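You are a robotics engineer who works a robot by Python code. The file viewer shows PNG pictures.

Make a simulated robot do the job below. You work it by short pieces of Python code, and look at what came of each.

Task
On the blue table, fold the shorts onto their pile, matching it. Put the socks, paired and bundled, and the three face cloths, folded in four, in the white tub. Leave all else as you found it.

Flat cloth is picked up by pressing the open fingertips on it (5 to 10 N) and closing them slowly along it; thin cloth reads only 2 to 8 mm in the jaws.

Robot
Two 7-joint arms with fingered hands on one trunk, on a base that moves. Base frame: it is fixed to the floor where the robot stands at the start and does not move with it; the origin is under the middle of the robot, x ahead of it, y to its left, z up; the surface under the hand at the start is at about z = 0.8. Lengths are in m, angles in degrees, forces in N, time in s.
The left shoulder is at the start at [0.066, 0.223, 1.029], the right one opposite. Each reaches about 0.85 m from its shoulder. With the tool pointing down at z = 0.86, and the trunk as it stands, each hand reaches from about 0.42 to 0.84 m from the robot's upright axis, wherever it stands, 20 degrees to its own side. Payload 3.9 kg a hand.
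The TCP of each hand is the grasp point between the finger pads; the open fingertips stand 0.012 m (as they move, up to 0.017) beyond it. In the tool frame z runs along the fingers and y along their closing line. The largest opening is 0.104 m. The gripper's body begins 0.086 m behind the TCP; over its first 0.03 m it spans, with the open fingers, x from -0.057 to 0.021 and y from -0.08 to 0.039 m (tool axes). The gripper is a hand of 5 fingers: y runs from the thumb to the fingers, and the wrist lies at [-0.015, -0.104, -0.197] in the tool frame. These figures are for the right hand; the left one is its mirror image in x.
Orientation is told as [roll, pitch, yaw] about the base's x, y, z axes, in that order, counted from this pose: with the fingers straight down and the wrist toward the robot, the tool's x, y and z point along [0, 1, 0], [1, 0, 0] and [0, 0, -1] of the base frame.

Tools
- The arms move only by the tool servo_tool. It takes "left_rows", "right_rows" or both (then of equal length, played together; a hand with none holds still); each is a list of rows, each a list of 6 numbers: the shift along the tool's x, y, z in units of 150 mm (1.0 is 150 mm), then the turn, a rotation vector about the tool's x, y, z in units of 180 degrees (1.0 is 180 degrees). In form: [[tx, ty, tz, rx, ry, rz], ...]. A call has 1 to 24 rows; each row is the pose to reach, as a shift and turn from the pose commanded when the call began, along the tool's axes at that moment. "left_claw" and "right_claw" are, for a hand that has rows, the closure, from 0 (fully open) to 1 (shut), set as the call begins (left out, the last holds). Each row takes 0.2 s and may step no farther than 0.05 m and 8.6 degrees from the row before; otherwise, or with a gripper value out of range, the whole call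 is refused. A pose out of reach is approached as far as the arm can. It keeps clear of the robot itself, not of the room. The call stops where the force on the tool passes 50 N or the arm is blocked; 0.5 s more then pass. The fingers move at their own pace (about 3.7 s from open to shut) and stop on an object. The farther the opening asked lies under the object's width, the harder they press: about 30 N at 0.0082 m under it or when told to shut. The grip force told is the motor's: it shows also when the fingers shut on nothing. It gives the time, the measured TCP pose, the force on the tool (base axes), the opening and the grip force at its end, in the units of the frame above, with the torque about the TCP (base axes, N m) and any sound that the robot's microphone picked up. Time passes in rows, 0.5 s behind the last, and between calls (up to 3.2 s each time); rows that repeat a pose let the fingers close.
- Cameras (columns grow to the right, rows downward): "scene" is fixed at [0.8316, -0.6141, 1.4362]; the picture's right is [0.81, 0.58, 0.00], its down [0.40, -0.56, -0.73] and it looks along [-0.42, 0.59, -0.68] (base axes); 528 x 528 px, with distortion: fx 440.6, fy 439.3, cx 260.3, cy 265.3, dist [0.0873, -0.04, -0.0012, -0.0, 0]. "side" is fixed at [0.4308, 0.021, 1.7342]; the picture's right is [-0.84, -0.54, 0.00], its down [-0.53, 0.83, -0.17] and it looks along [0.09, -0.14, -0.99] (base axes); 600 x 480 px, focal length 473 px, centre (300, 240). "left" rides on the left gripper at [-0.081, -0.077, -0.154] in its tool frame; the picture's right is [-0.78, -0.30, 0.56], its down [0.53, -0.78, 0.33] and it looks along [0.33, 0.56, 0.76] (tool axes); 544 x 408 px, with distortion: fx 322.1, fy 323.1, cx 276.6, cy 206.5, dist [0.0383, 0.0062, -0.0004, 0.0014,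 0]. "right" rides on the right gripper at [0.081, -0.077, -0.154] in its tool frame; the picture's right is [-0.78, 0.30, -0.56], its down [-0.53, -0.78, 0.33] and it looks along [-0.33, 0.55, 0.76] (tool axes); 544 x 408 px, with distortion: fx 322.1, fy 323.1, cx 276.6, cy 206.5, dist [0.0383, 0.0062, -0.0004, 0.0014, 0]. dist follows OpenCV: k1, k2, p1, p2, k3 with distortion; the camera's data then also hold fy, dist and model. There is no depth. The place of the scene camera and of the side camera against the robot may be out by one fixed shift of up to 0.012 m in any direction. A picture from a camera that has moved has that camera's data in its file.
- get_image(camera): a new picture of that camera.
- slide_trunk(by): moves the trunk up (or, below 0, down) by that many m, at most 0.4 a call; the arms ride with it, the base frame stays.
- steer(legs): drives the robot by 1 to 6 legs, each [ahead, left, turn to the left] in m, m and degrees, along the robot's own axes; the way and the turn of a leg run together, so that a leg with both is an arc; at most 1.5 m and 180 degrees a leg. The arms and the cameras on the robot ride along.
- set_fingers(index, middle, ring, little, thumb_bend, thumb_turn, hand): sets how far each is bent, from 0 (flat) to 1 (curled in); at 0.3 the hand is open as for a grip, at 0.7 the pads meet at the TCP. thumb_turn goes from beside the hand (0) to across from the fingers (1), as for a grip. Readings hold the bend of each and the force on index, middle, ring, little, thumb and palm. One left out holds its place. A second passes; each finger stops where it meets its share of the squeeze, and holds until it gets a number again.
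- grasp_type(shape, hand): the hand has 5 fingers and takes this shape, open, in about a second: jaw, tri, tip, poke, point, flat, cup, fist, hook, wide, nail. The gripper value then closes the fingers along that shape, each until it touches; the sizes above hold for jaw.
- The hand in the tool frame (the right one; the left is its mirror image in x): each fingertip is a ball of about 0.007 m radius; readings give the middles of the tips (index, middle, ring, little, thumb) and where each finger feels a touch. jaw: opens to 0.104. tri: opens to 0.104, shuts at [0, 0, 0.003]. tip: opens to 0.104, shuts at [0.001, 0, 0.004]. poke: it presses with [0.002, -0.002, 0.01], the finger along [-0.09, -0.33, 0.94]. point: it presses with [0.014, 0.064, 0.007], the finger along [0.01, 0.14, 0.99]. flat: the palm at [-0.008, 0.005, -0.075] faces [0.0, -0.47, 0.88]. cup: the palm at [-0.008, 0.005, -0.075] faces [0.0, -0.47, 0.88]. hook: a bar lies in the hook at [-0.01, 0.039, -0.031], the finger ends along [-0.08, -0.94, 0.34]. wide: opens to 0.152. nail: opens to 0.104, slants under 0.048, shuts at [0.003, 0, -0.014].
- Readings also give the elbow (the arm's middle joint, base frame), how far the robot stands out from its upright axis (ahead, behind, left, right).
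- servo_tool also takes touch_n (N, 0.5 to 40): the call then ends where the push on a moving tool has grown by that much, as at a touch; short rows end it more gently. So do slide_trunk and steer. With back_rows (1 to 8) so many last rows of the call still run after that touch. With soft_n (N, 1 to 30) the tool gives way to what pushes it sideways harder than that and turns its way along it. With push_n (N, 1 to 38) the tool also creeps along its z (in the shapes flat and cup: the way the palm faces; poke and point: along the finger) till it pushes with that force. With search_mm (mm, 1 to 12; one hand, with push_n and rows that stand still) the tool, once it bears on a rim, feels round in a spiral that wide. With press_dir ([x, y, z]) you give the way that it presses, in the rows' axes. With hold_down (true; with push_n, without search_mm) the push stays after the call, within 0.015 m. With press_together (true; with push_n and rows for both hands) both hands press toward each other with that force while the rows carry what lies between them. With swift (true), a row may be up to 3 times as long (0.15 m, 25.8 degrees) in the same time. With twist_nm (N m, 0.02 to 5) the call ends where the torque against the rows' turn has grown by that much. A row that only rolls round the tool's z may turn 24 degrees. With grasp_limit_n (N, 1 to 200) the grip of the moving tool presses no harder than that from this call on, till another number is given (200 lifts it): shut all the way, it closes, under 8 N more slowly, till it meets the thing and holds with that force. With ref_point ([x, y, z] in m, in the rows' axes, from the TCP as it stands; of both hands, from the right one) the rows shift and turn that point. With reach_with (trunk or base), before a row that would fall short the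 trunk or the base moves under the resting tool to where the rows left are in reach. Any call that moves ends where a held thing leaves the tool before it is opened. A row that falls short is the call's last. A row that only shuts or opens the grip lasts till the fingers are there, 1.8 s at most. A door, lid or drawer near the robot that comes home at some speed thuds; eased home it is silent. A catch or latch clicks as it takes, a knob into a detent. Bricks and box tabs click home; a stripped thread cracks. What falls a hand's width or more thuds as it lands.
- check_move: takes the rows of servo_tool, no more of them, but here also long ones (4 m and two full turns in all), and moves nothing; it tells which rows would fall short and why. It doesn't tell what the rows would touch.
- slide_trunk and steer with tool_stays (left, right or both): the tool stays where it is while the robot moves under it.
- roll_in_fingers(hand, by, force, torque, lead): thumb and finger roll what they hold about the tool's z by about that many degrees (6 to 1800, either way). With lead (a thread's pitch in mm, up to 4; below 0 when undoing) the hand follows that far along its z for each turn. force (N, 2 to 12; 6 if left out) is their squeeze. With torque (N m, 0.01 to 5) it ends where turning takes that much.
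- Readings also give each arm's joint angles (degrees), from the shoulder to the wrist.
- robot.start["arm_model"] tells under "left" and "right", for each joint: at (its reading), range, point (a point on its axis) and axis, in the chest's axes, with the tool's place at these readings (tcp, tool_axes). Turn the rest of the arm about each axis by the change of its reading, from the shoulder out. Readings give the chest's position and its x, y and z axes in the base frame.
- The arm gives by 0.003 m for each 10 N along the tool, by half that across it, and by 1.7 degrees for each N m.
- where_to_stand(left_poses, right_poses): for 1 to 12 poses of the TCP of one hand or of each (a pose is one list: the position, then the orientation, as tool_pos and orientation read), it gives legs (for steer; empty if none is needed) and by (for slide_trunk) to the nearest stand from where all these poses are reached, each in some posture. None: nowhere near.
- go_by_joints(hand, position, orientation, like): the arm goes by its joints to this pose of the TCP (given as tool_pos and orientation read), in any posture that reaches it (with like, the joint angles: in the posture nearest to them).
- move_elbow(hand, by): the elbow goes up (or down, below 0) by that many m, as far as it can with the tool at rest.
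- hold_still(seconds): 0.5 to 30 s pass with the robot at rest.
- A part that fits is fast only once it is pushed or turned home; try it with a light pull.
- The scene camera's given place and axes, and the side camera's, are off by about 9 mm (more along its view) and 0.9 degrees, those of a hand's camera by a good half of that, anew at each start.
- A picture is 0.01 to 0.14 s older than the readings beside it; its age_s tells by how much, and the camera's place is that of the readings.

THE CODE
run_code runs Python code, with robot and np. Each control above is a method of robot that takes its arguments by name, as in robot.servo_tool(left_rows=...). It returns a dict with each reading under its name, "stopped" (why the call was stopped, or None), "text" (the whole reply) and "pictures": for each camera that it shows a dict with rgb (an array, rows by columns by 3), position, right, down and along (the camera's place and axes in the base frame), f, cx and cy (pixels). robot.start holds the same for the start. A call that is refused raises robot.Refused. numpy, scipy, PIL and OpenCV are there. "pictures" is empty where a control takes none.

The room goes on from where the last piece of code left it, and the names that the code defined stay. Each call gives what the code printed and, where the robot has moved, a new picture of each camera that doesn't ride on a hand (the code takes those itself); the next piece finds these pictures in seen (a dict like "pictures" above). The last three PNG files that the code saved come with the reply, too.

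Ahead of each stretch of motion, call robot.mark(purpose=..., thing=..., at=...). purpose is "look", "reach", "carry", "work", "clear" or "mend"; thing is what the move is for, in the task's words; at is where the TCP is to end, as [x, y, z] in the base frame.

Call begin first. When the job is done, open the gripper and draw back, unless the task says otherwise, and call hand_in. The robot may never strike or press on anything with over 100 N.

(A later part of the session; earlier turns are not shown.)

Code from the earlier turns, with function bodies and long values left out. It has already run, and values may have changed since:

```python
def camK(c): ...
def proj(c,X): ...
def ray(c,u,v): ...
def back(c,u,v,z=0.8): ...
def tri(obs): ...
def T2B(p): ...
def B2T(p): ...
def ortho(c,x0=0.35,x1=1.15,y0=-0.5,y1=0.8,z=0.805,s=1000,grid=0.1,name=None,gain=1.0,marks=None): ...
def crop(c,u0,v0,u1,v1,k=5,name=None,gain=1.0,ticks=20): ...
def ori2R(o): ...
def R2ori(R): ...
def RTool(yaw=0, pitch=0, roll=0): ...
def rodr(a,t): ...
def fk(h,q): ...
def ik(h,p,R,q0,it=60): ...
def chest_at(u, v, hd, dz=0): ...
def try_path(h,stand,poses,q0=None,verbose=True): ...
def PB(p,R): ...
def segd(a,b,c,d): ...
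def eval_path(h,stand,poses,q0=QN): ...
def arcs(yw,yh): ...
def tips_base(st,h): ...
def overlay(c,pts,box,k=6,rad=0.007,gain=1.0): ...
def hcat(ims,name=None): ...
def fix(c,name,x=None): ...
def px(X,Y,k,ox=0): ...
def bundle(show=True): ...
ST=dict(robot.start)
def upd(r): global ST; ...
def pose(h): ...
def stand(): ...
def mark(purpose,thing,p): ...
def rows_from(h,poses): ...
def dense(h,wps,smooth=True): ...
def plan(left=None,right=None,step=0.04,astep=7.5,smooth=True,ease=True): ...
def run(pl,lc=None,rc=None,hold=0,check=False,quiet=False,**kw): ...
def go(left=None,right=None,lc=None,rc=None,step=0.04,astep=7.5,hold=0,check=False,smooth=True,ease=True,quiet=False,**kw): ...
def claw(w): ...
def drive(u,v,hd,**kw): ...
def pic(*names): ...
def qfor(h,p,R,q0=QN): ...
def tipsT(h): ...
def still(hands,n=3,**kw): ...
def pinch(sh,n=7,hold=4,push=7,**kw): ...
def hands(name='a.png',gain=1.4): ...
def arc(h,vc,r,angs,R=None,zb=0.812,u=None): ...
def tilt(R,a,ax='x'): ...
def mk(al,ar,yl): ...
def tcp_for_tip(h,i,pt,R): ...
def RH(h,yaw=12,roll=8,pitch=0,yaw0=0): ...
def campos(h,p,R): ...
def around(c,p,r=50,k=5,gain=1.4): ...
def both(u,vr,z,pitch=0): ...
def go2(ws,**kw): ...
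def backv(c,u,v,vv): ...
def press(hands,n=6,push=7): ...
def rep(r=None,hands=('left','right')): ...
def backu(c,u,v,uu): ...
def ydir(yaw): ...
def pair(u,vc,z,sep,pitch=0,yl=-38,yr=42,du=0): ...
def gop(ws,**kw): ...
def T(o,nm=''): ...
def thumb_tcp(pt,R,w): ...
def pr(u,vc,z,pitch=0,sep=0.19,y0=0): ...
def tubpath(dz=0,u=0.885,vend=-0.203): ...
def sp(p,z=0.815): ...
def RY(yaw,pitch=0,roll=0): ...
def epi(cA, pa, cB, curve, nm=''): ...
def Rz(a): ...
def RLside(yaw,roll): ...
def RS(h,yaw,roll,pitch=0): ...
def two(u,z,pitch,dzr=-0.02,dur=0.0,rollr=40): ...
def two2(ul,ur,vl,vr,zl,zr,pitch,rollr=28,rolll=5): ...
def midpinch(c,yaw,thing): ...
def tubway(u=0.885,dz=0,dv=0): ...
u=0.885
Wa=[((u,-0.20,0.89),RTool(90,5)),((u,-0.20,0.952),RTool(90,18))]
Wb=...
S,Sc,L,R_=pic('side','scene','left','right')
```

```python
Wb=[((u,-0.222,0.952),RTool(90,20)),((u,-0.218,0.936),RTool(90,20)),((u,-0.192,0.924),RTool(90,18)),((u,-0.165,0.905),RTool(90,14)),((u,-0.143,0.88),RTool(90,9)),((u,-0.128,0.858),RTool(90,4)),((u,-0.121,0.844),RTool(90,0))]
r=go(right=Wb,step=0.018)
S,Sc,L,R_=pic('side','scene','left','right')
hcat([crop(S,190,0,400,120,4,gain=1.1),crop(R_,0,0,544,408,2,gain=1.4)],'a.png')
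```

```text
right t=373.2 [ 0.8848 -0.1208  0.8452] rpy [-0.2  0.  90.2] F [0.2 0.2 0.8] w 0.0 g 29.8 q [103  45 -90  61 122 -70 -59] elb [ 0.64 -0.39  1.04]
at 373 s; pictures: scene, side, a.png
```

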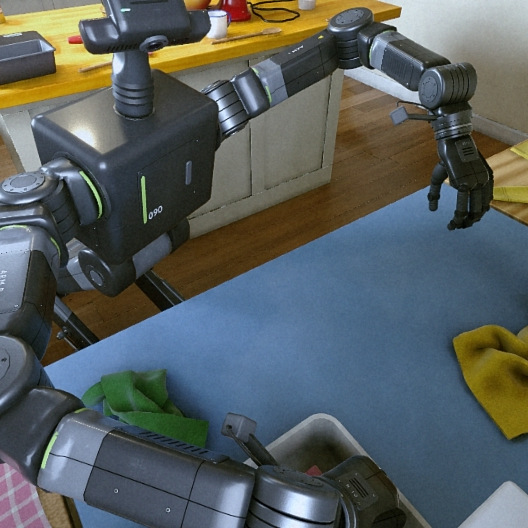

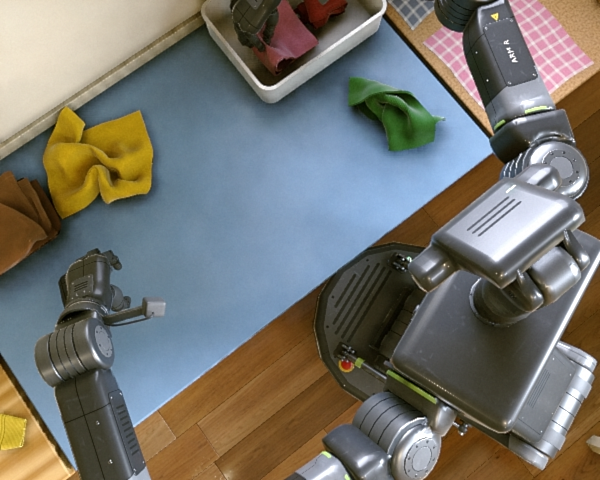

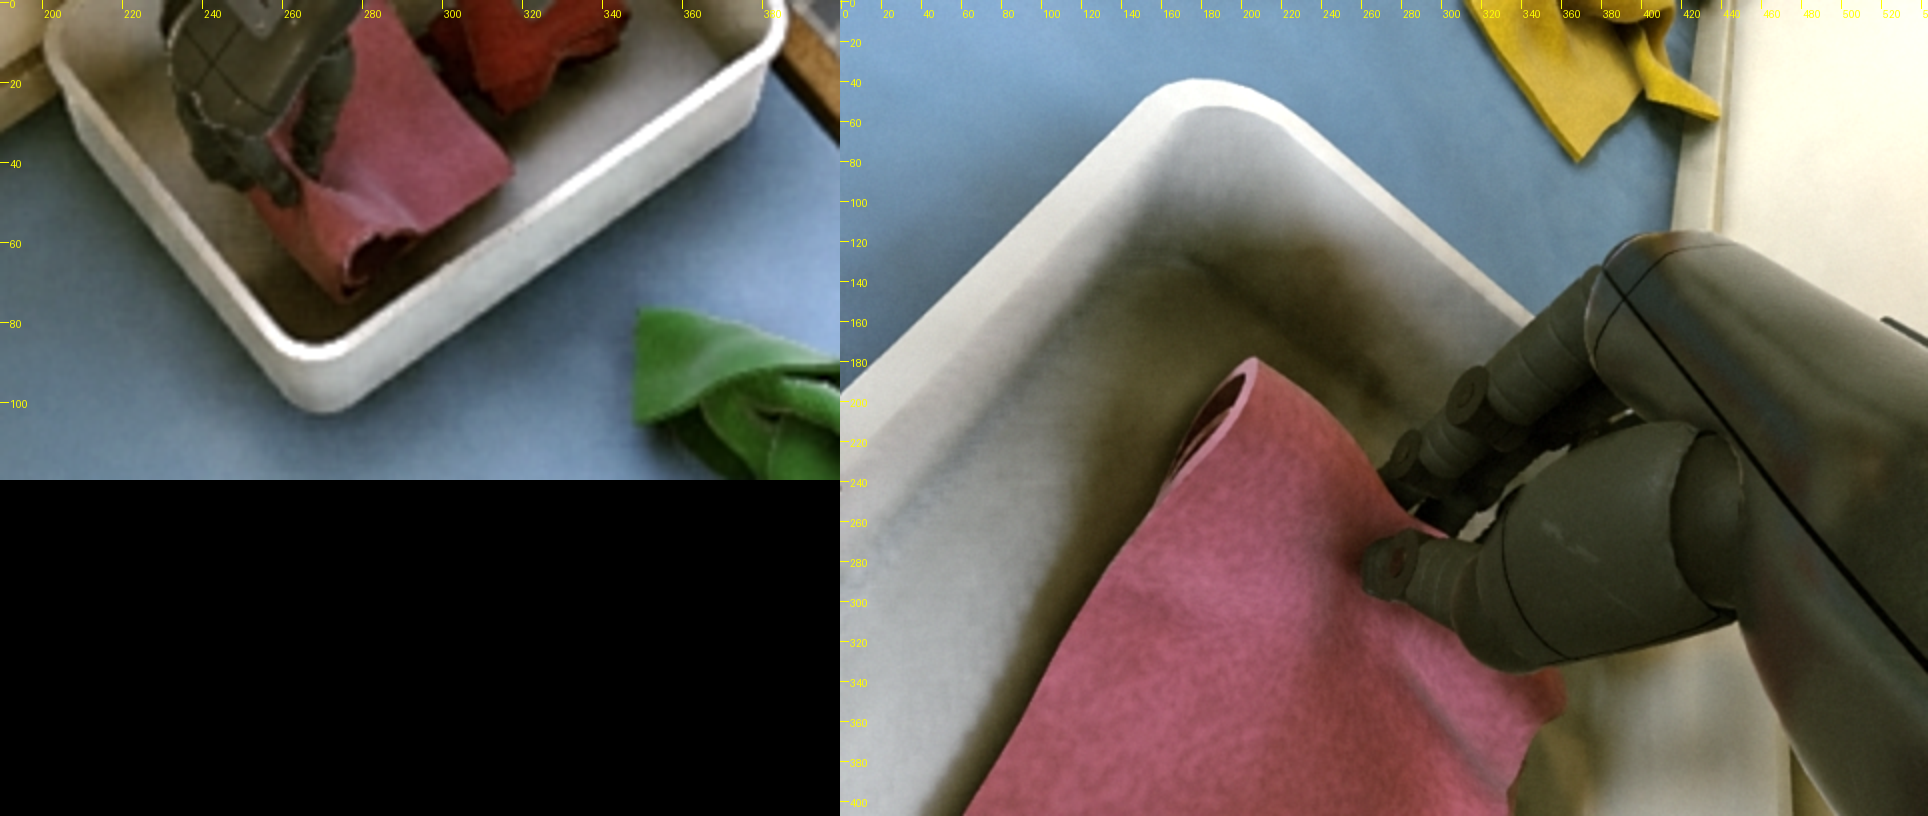

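```python
Ss=[pic('side') for i in range(6)]
Sm=dict(Ss[0]);Sm['rgb']=np.mean([k['rgb'] for k in Ss],0).astype(np.uint8)
hcat([crop(Sm,255,15,335,90,11,gain=2.2),ortho(Sm,0.78,1.0,-0.32,-0.06,z=0.812,s=3400,grid=0.02,gain=2.0)],'a.png')
```

```text
at 373 s; pictures: a.png
```

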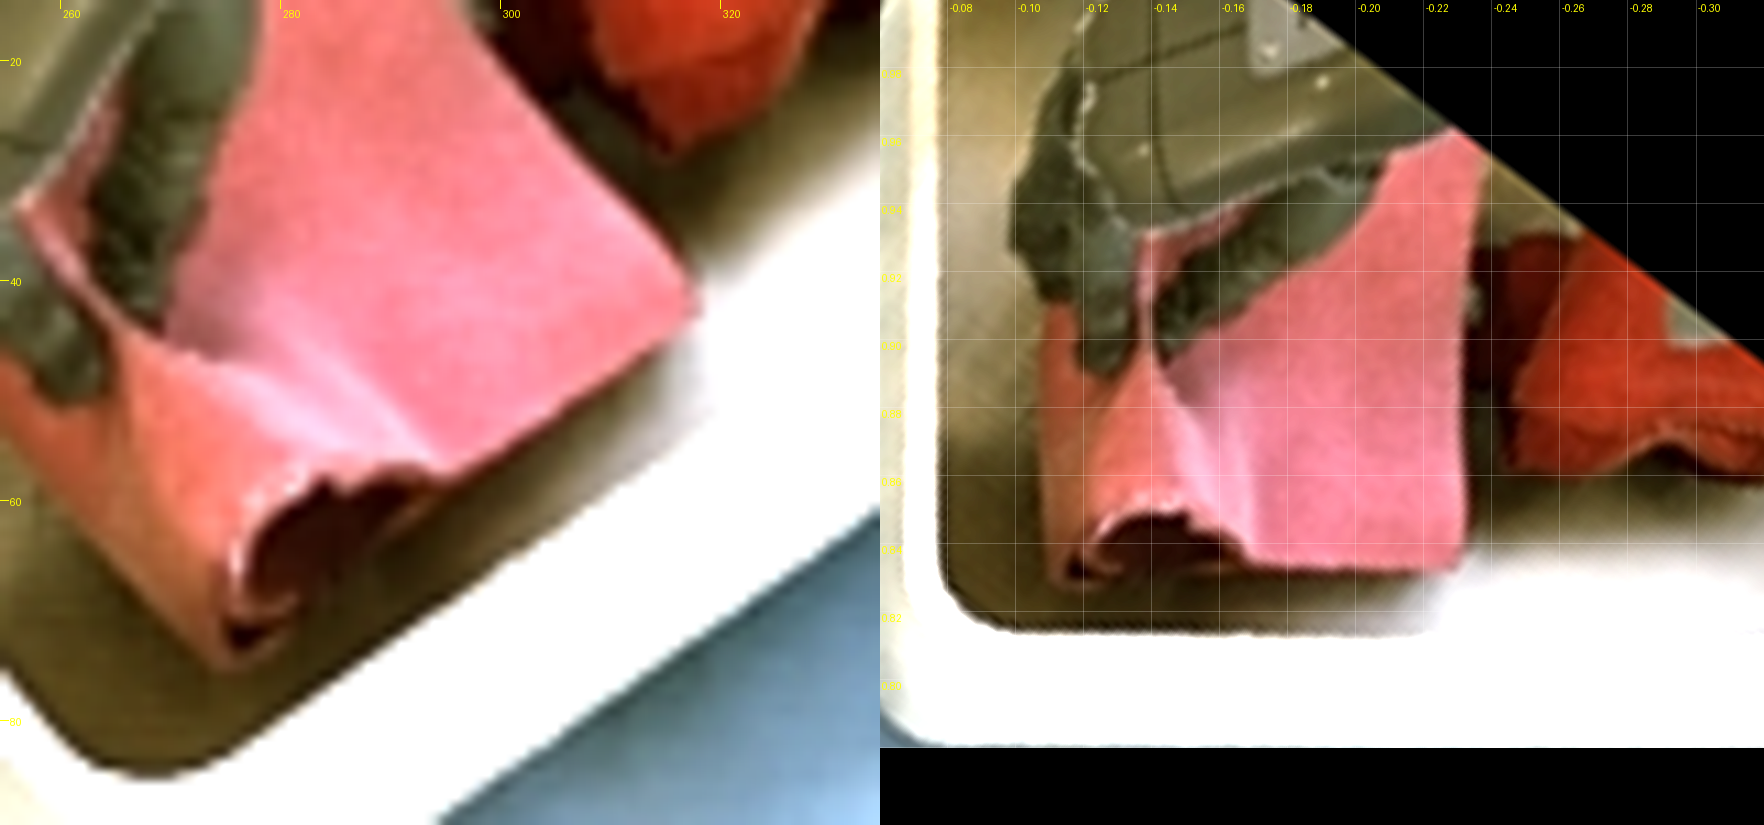

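```python
qR=np.array(ST['right_joint angles']);st=(*stand(),0)
for yaw in (0,15,30):
  for pit in (45,55,62):
    for ue,vc in ((0.58,0.03),(0.6,0.1)):
        e=Rz(yaw)@[1,0,0];b=np.array([ue,vc,0])
        ps=[((0.885,-0.14,1.0),RTool(90)),((0.78,-0.04,1.02),RTool((90+yaw)/2,10)),(b+e*0.06+[0,0,0.97],RTool(yaw,pit*0.7)),(b+e*0.06+[0,0,0.91],RTool(yaw,pit)),(b+e*0.12+[0,0,0.835],RTool(yaw,pit))]
        m,Pp,qs=eval_path('right',st,ps,qR)
        print(yaw,pit,ue,vc,round(float(m),1),None if qs is None else (np.round(qs[-1]).astype(int).tolist(),np.round(Pp[-1][3],2).tolist()))
```

```text
0 45 0.58 0.03 19.9 ([108, 23, -97, 79, 104, -89, 74], [0.66, -0.27, 1.06])
0 45 0.6 0.1 19.5 ([106, 9, -95, 58, 104, -92, 68], [0.65, -0.19, 1.05])
0 55 0.58 0.03 18.5 ([105, 21, -95, 68, 111, -94, 67], [0.66, -0.26, 1.05])
0 55 0.6 0.1 15.9 ([103, 5, -93, 44, 109, -98, 60], [0.65, -0.16, 1.04])
0 62 0.58 0.03 15.9 ([103, 19, -95, 61, 115, -99, 63], [0.66, -0.24, 1.03])
0 62 0.6 0.1 10.7 ([101, 0, -92, 31, 111, -104, 53], [0.64, -0.14, 1.03])
15 45 0.58 0.03 20.5 ([108, 15, -97, 70, 104, -91, 59], [0.66, -0.22, 1.06])
15 45 0.6 0.1 18.1 ([105, -2, -95, 44, 102, -95, 50], [0.64, -0.13, 1.05])
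15 55 0.58 0.03 15.4 ([105, 10, -97, 57, 111, -98, 52], [0.66, -0.19, 1.05])
15 55 0.6 0.1 -12.7 ([102, -17, -94, 7, 103, -106, 31], [0.59, -0.05, 1.03])
15 62 0.58 0.03 11.0 ([103, 6, -97, 47, 114, -104, 46], [0.65, -0.17, 1.04])
15 62 0.6 0.1 -2.0 None
30 45 0.58 0.03 19.3 ([107, 7, -97, 63, 104, -93, 45], [0.65, -0.18, 1.06])
30 45 0.6 0.1 7.7 ([104, -13, -95, 28, 100, -97, 31], [0.6, -0.07, 1.04])
30 55 0.58 0.03 12.8 ([105, 0, -98, 47, 109, -101, 37], [0.64, -0.14, 1.05])
30 55 0.6 0.1 -3.5 None
30 62 0.58 0.03 6.6 ([103, -6, -99, 33, 111, -108, 30], [0.62, -0.11, 1.04])
30 62 0.6 0.1 -1.2 None
at 373 s; pictures: none, as the robot has not moved
```

```python
W_=[((0.885,-0.15,0.92),RTool(90)),((0.88,-0.145,1.01),RTool(84,0)),((0.78,-0.04,1.025),RTool(48,12)),((0.67,0.03,0.985),RTool(10,40)),((0.645,0.04,0.94),RTool(0,55))]
go(right=W_,check=True)
mark('mend','pink face cloth',(0.70,0.04,0.835))
r=go(right=W_,step=0.035,astep=7,hold=2)
S,Sc,L,R_=pic('side','scene','left','right')
p=pose('right')[0]-[0.03,0,0.04]
hcat([around(S,p,60,5,1.1),around(Sc,p,70,4,1.2),crop(L,304,0,544,240,3,gain=1.3)],'a.png')
```

```text
every row is in reach
right fingertips at the last pose, as now bent (base frame): [[0.622, -0.173, 0.935], [0.615, -0.19, 0.934], [0.612, -0.207, 0.941], [0.617, -0.224, 0.946], [0.61, -0.176, 0.951]]
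right t=378.6 [0.6453 0.0399 0.9409] rpy [ 0.3 55.1  0.4] F [ 0.2  0.6 -0.3] w 0.0 g 30.1 q [ 125   21 -107   78  131  -92   73] elb [ 0.64 -0.26  1.15]
at 379 s; pictures: scene, side, a.png
```

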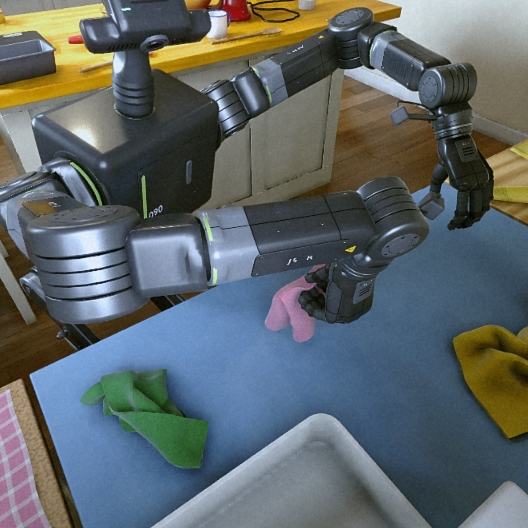

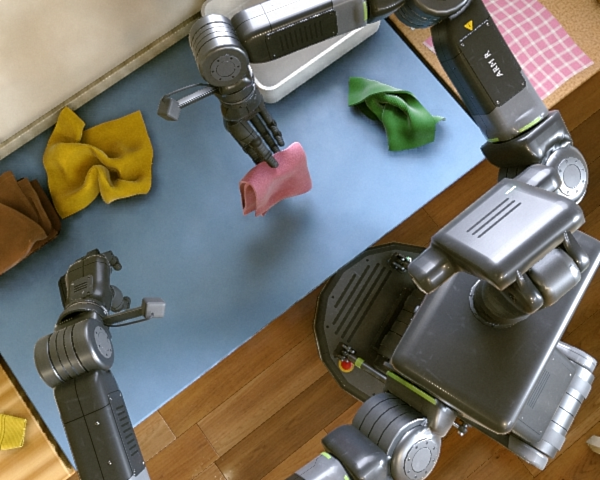

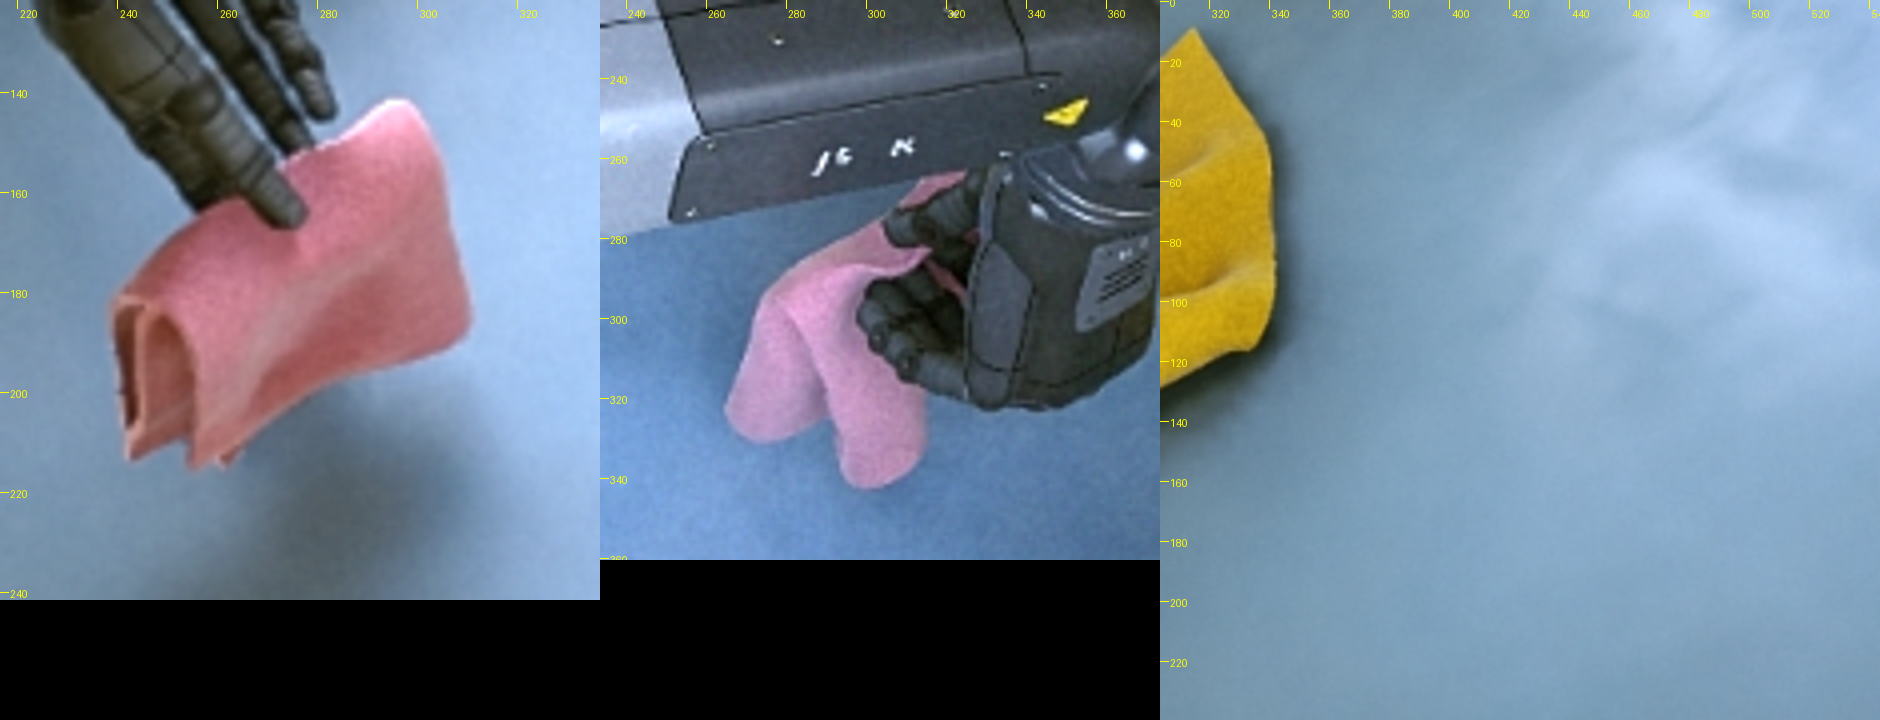

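```python
Rp=RTool(0,55)
r=go(right=[((0.655,0.04,0.927),Rp),((0.685,0.04,0.912),Rp),((0.715,0.04,0.885),Rp),((0.735,0.04,0.858),Rp),((0.745,0.04,0.836),Rp)],step=0.02)
S,Sc,L,R_=pic('side','scene','left','right')
p=np.array([0.69,0.04,0.82])
hcat([ortho(S,0.58,0.8,-0.08,0.16,z=0.815,s=2600,grid=0.02),around(Sc,p,60,5,1.2),crop(R_,60,130,380,408,2,gain=1.2)],'a.png')
crop(L,304,0,544,240,3,gain=1.3,name='b.png')
```

```text
right t=381.1 [0.7459 0.0393 0.8357] rpy [ 0.3 55.2 -0.1] F [0.2 0.2 0.4] w 0.0 g 29.7 q [ 111   13 -112   50  125  -91   53] elb [ 0.65 -0.21  1.08]
at 381 s; pictures: scene, side, a.png, b.png
```

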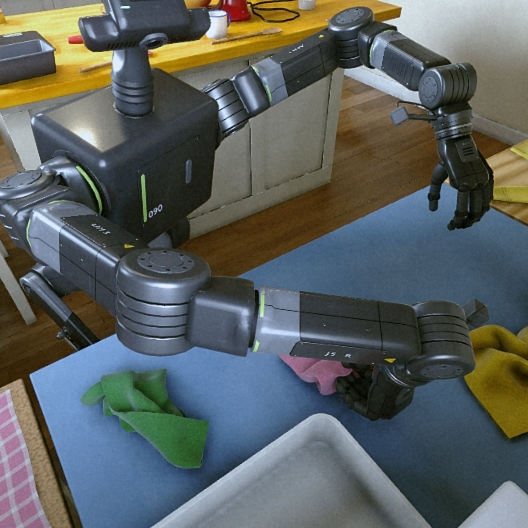

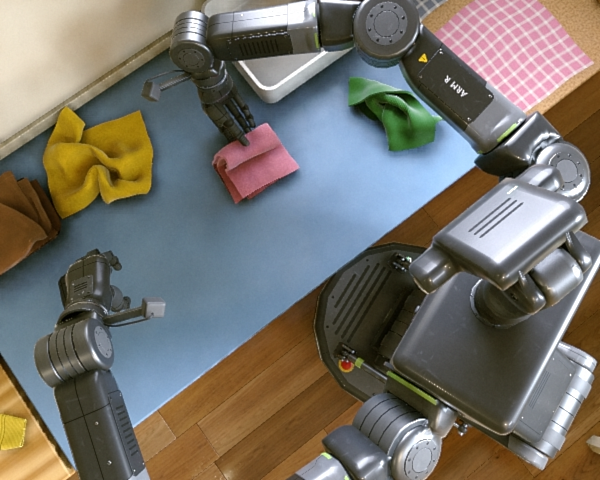

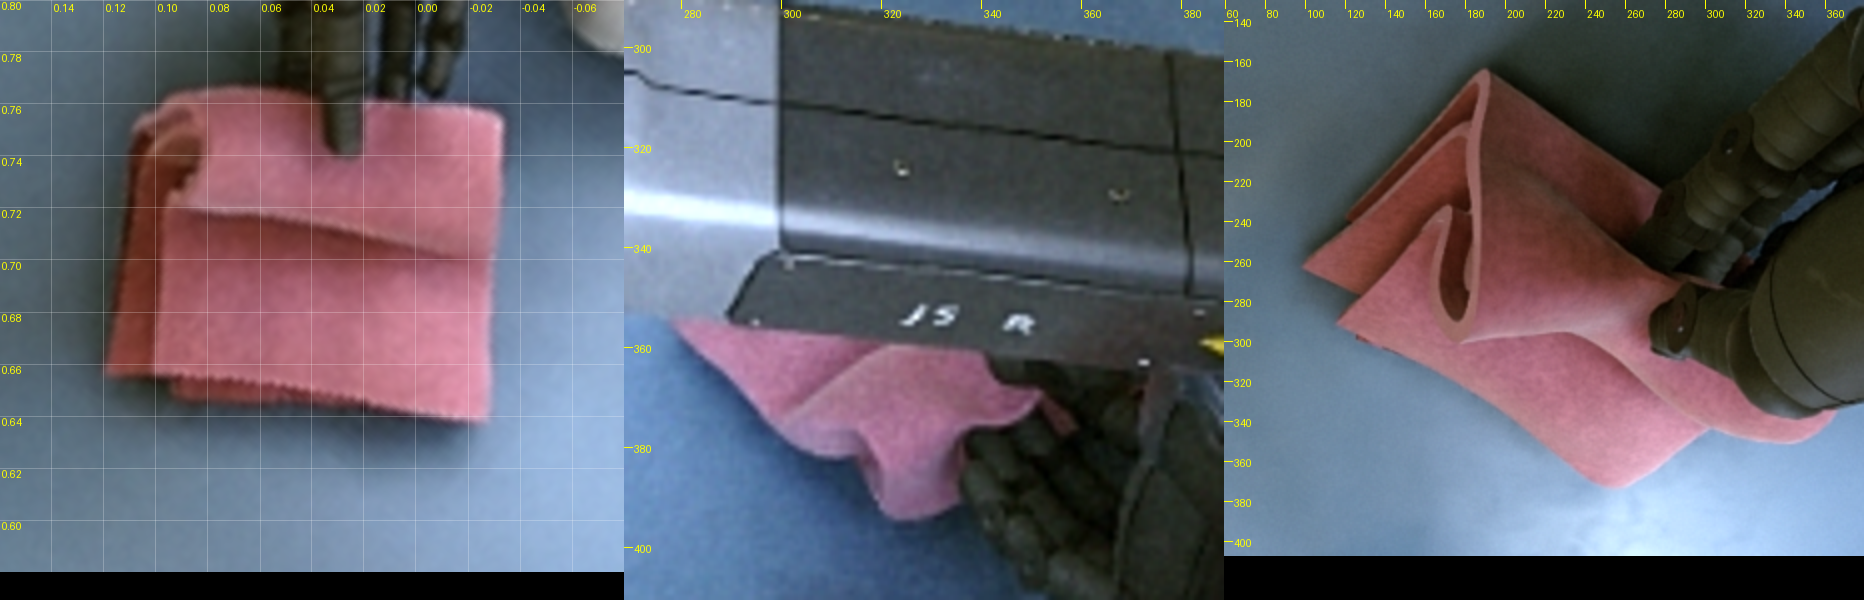

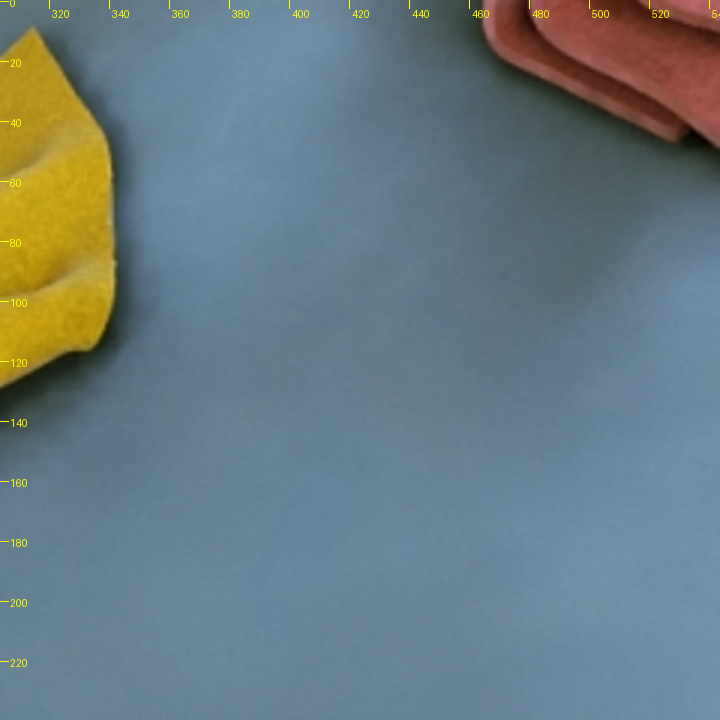

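```python
RLp=RTool(-75)
W_=[((0.65,0.2,0.92),RTool(-50)),((0.672,0.075,0.875),RLp),((0.676,0.055,0.836),RLp)]
go(left=W_,check=True)
mark('work','pink face cloth',(0.676,0.055,0.826))
r=go(left=W_,step=0.035)
r=upd(robot.servo_tool(left_rows=[[0.]*6]*4,push_n=6,hold_down=True));rep(r,('left',))
mark('work','pink face cloth',(0.79,0.036,0.832))
r=go(right=[((0.79,0.036,0.832),Rp)],step=0.008,ease=False,touch_n=2.0)
print(r['stopped'])
S,Sc,L,R_=pic('side','scene','left','right')
hcat([ortho(S,0.6,0.84,-0.08,0.16,z=0.815,s=2400,grid=0.02),crop(L,100,60,420,380,2,gain=1.2),crop(R_,60,130,380,408,2,gain=1.2)],'a.png')
```

```text
every row is in reach
left fingertips at the last pose, as now bent (base frame): [[0.646, -0.206, 0.831], [0.663, -0.207, 0.831], [0.68, -0.209, 0.835], [0.693, -0.212, 0.847], [0.657, -0.146, 0.832]]
left t=384.0 [0.6761 0.0542 0.8374] rpy [  0.6  -0.1 -75.1] F [-2.7  3.5  4.9] w 0.046 g 0.1 q [ 112   22 -104   90  122  -49  -40] elb [0.44 0.36 1.08]
left t=385.3 [0.6753 0.055  0.8361] rpy [  0.7  -0.2 -74.9] F [-4.6  5.1  5.5] w 0.046 g 0.0 q [ 112   23 -104   90  122  -49  -40] elb [0.43 0.36 1.08]
STOPPED: stopped in row 2 (right hand): the force on the tool changed by as much as was asked (hand on the other arm); the commanded pose now lies on the row's line, as far along as the tool got
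  > stopped in row 2 (right hand): the force on the tool changed by as much as was asked (hand on the other arm); the commanded pose now lies on the row's line, as far along as the tool got
right t=386.4 [0.7522 0.0349 0.8339] rpy [ 0.1 55.  -0.1] F [ 2.7 -4.5 -2.2] w 0.0 g 30.4 q [ 110   13 -112   49  124  -92   52] elb [ 0.65 -0.21  1.07]
stopped in row 2 (right hand): the force on the tool changed by as much as was asked (hand on the other arm); the commanded pose now lies on the row's line, as far along as the tool got
at 386 s; pictures: scene, side, a.png
```

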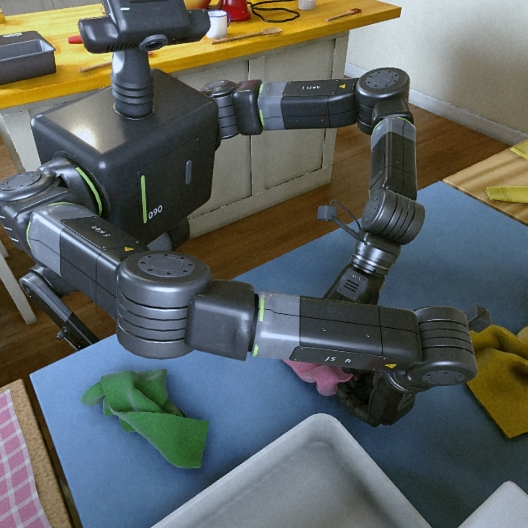

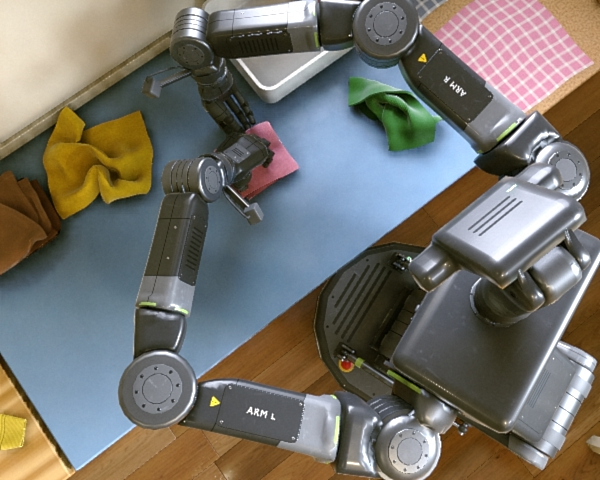

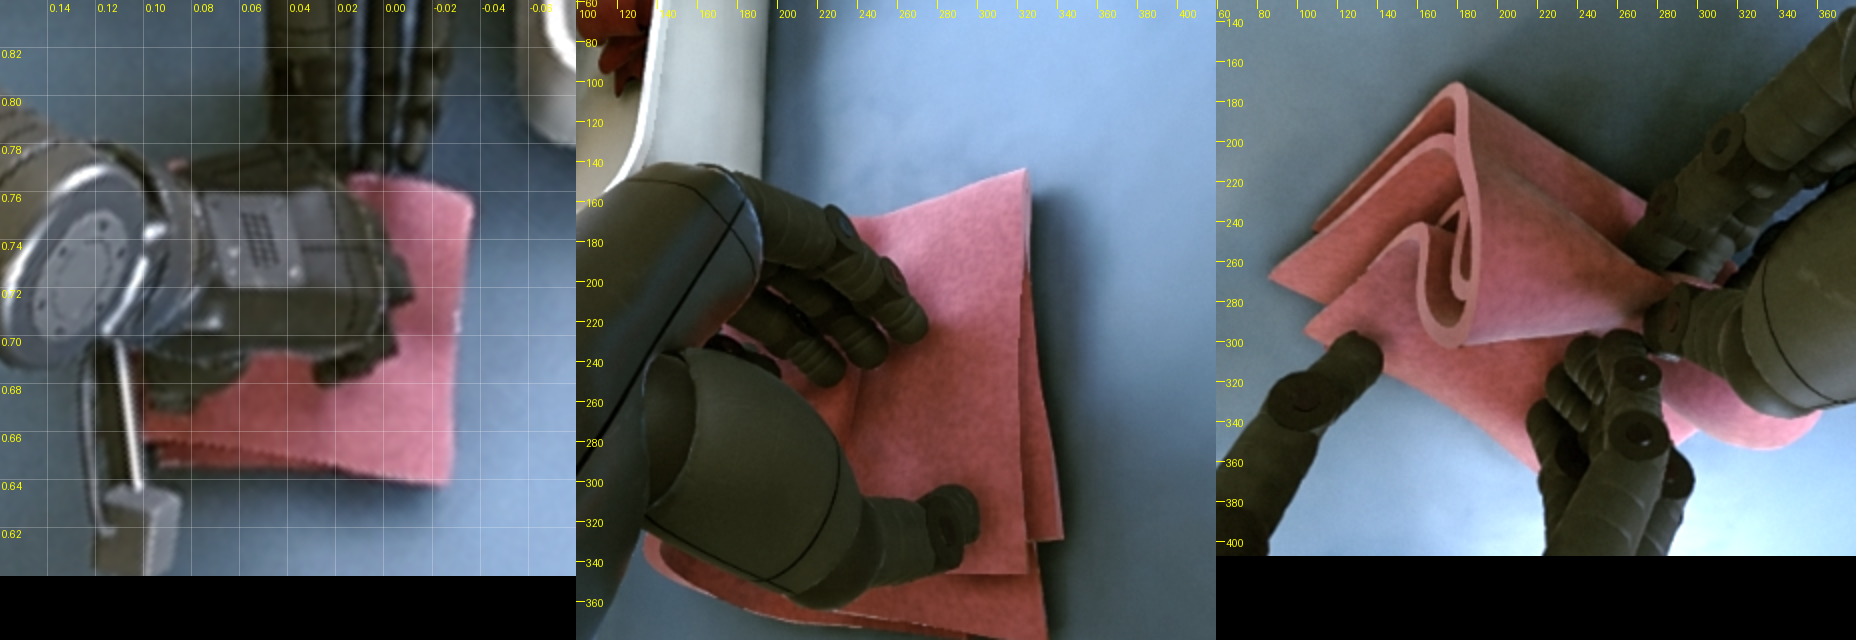

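```python
mark('mend','pink face cloth',(0.671,0.055,0.826))
r=go(left=[((0.671,0.056,0.834),RLp)],right=[((0.764,0.038,0.835),Rp)],step=0.012)
r=upd(robot.servo_tool(left_rows=[[0.]*6]*4,push_n=6,hold_down=True));rep(r,('left','right'))
mark('work','pink face cloth',(0.795,0.036,0.832))
r=go(right=[((0.795,0.036,0.832),Rp)],step=0.008,ease=False,touch_n=2.0)
S,Sc,L,R_=pic('side','scene','left','right')
hcat([ortho(S,0.6,0.84,-0.08,0.16,z=0.815,s=2400,grid=0.02),crop(L,100,60,420,380,2,gain=1.2),crop(R_,60,130,380,408,2,gain=1.2)],'a.png')
```

```text
left t=387.3 [0.6711 0.0548 0.8325] rpy [ -0.5   0.2 -75.3] F [-0.  -0.2  0.8] w 0.0464 g 0.0 q [ 111   23 -104   90  122  -50  -40] elb [0.43 0.36 1.08]
right t=387.3 [0.7619 0.0416 0.8361] rpy [ 0.3 55.2  0. ] F [ 0.1  0.3 -0.3] w 0.0 g 30.1 q [ 109   10 -112   42  124  -94   50] elb [ 0.65 -0.19  1.07]
left t=388.6 [0.6706 0.0554 0.8276] rpy [ -0.5   0.2 -75.3] F [ 0.5 -0.5  2.2] w 0.046 g 0.0 q [ 111   23 -104   90  122  -49  -40] elb [0.43 0.36 1.08]
right t=388.6 [0.7622 0.0413 0.8362] rpy [ 0.3 55.1 -0.1] F [ 0.1  0.3 -0.2] w 0.0 g 29.7 q [ 109   10 -112   42  124  -94   50] elb [ 0.65 -0.19  1.07]
STOPPED: stopped in row 3 (right hand): the force on the tool changed by as much as was asked; the commanded pose now lies on the row's line, as far along as the tool got
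  > stopped in row 3 (right hand): the force on the tool changed by as much as was asked; the commanded pose now lies on the row's line, as far along as the tool got
right t=389.9 [0.7701 0.0405 0.8351] rpy [ 0.3 55.1  0.4] F [-0.1  0.7 -0.2] w 0.0 g 29.6 q [ 108    8 -111   38  124  -96   47] elb [ 0.65 -0.18  1.06]
at 390 s; pictures: scene, side, a.png
```

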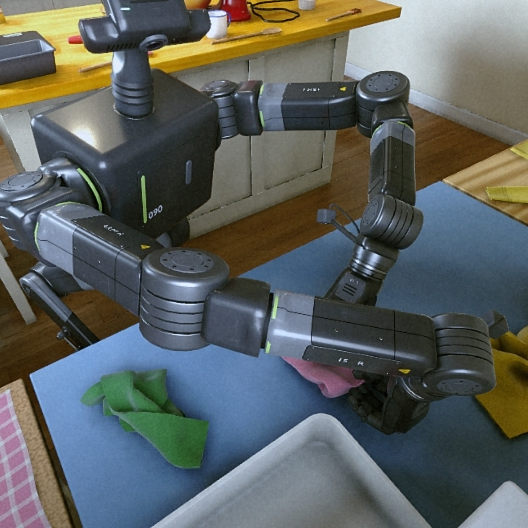

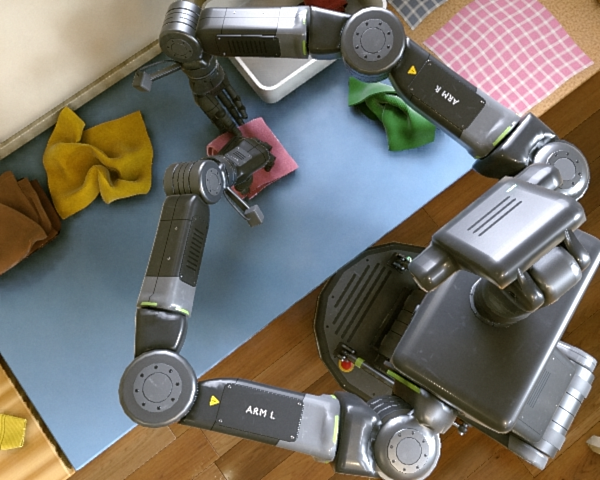

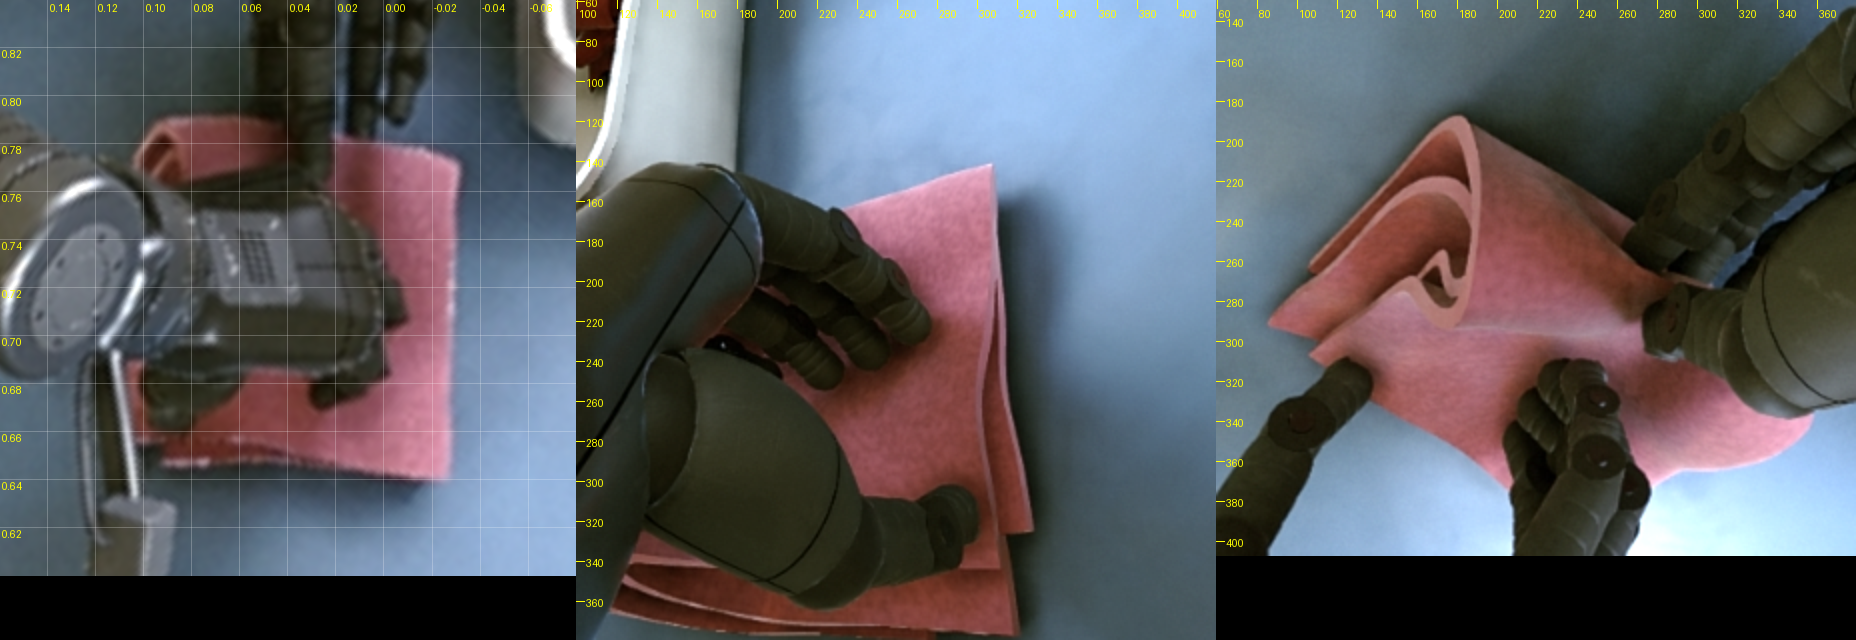

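```python
r=go(right=[((0.776,0.04,0.834),Rp)],step=0.008,ease=False)
mark('clear','pink face cloth',(0.80,-0.02,0.95))
r=go(right=[((0.778,0.04,0.841),Rp)],rc=claw(0.028),hold=1)
W_=[((0.806,0.04,0.848),RTool(0,50)),((0.82,0.035,0.89),RTool(3,32)),((0.81,-0.01,0.95),RTool(10,8))]
go(right=W_,check=True)
r=go(right=W_,step=0.025)
S,Sc,L,R_=pic('side','scene','left','right')
hcat([ortho(S,0.6,0.84,-0.08,0.16,z=0.815,s=2400,grid=0.02),crop(L,60,60,420,408,2,gain=1.2),around(R_,(0.72,0.05,0.82),130,2,1.2)],'a.png')
```

```text
right t=390.5 [0.7746 0.0408 0.8341] rpy [-0.9 55.  -0.5] F [-2.5  0.6 -1.3] w 0.0 g 30.3 q [ 108    6 -112   34  123  -97   45] elb [ 0.65 -0.17  1.06]
right t=392.4 [0.7785 0.0404 0.8409] rpy [ 0.3 55.2 -0.1] F [0.1 0.3 0.2] w 0.0293 g 0.1 q [ 108    6 -111   33  123  -98   45] elb [ 0.65 -0.17  1.06]
every row is in reach
right fingertips at the last pose, as now bent (base frame): [[0.779, -0.28, 0.944], [0.776, -0.297, 0.944], [0.775, -0.314, 0.947], [0.775, -0.329, 0.959], [0.736, -0.279, 0.95]]
right t=394.5 [ 0.8086 -0.0113  0.9503] rpy [ 0.   7.9 10.1] F [ 0.2  0.5 -0.1] w 0.0293 g 0.0 q [ 137   28 -120   89   95  -68   67] elb [ 0.61 -0.32  1.2 ]
at 395 s; pictures: scene, side, a.png
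```

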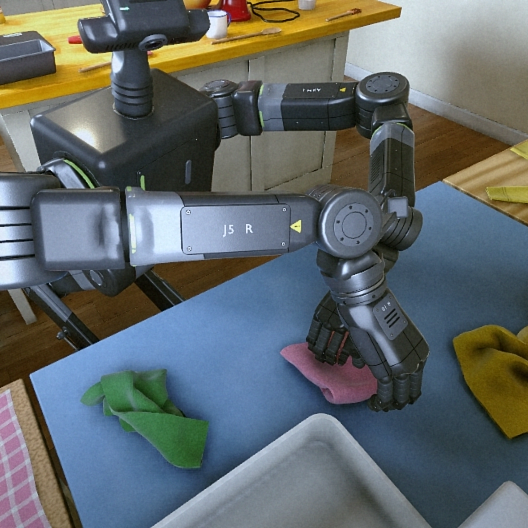

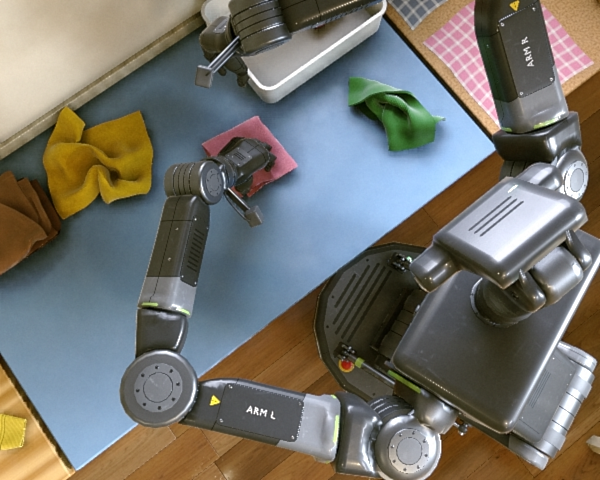

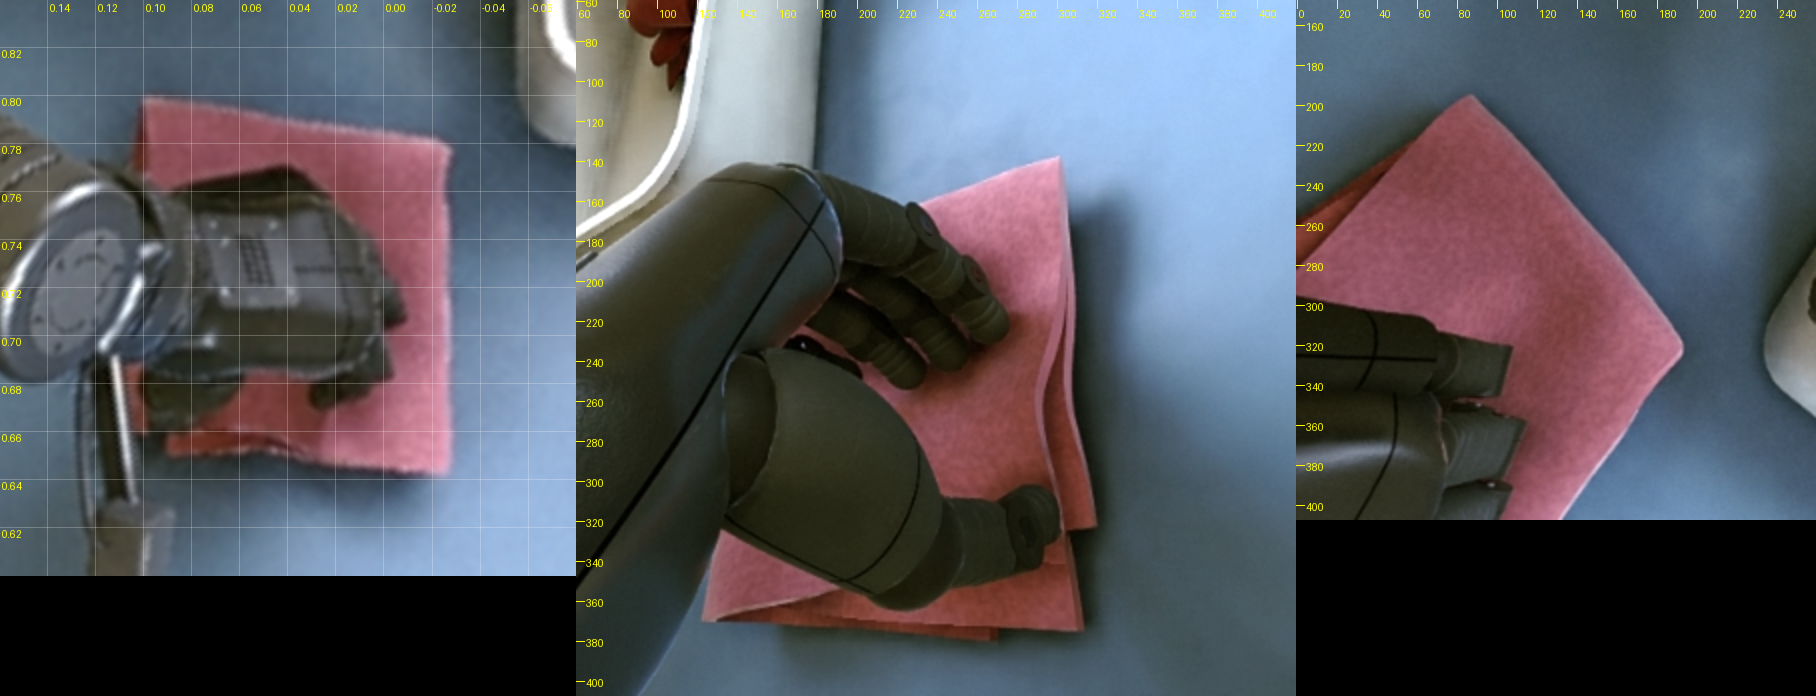

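```python
mark('reach','pink face cloth',(0.718,0.042,0.827))
Wl=[((0.668,0.065,0.875),RTool(-72)),((0.68,0.22,0.925),RTool(-40)),((0.71,0.35,0.935),RTool(-8))]
Wr=[((0.808,-0.012,0.951),RTool(10,8)),((0.79,-0.01,0.945),RTool(6,4)),((0.745,0.0,0.92),RTool(0,0))]
go(left=Wl,right=Wr,check=True)
r=go(left=Wl,right=Wr,rc=claw(0.05),step=0.04)
S,Sc,L,R_=pic('side','scene','left','right')
hcat([ortho(c_,0.6,0.84,-0.08,0.16,z=0.818,s=2600,grid=0.02) for c_ in (S,Sc,R_)],'a.png')
crop(R_,0,100,400,408,3,gain=1.2,name='b.png')
```

```text
every row is in reach
left fingertips at the last pose, as now bent (base frame): [[0.809, 0.072, 0.931], [0.817, 0.087, 0.93], [0.825, 0.101, 0.933], [0.835, 0.114, 0.946], [0.759, 0.105, 0.931]]
right fingertips at the last pose, as now bent (base frame): [[0.724, -0.252, 0.916], [0.718, -0.268, 0.916], [0.713, -0.284, 0.92], [0.709, -0.299, 0.932], [0.681, -0.243, 0.917]]
left t=397.6 [0.7099 0.3509 0.9344] rpy [ 0.2  0.  -8.1] F [0.1 0.3 0.8] w 0.0452 g 0.0 q [ 132   46 -119   86  107  -49    8] elb [0.31 0.43 1.15]
right t=397.6 [7.447e-01 8.000e-04 9.196e-01] rpy [ 0.2 -0.2 -0. ] F [-0.2  0.2  0.2] w 0.0498 g 0.1 q [ 142   24 -124  108   83  -70  101] elb [ 0.6  -0.3   1.22]
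at 398 s; pictures: scene, side, a.png, b.png
```

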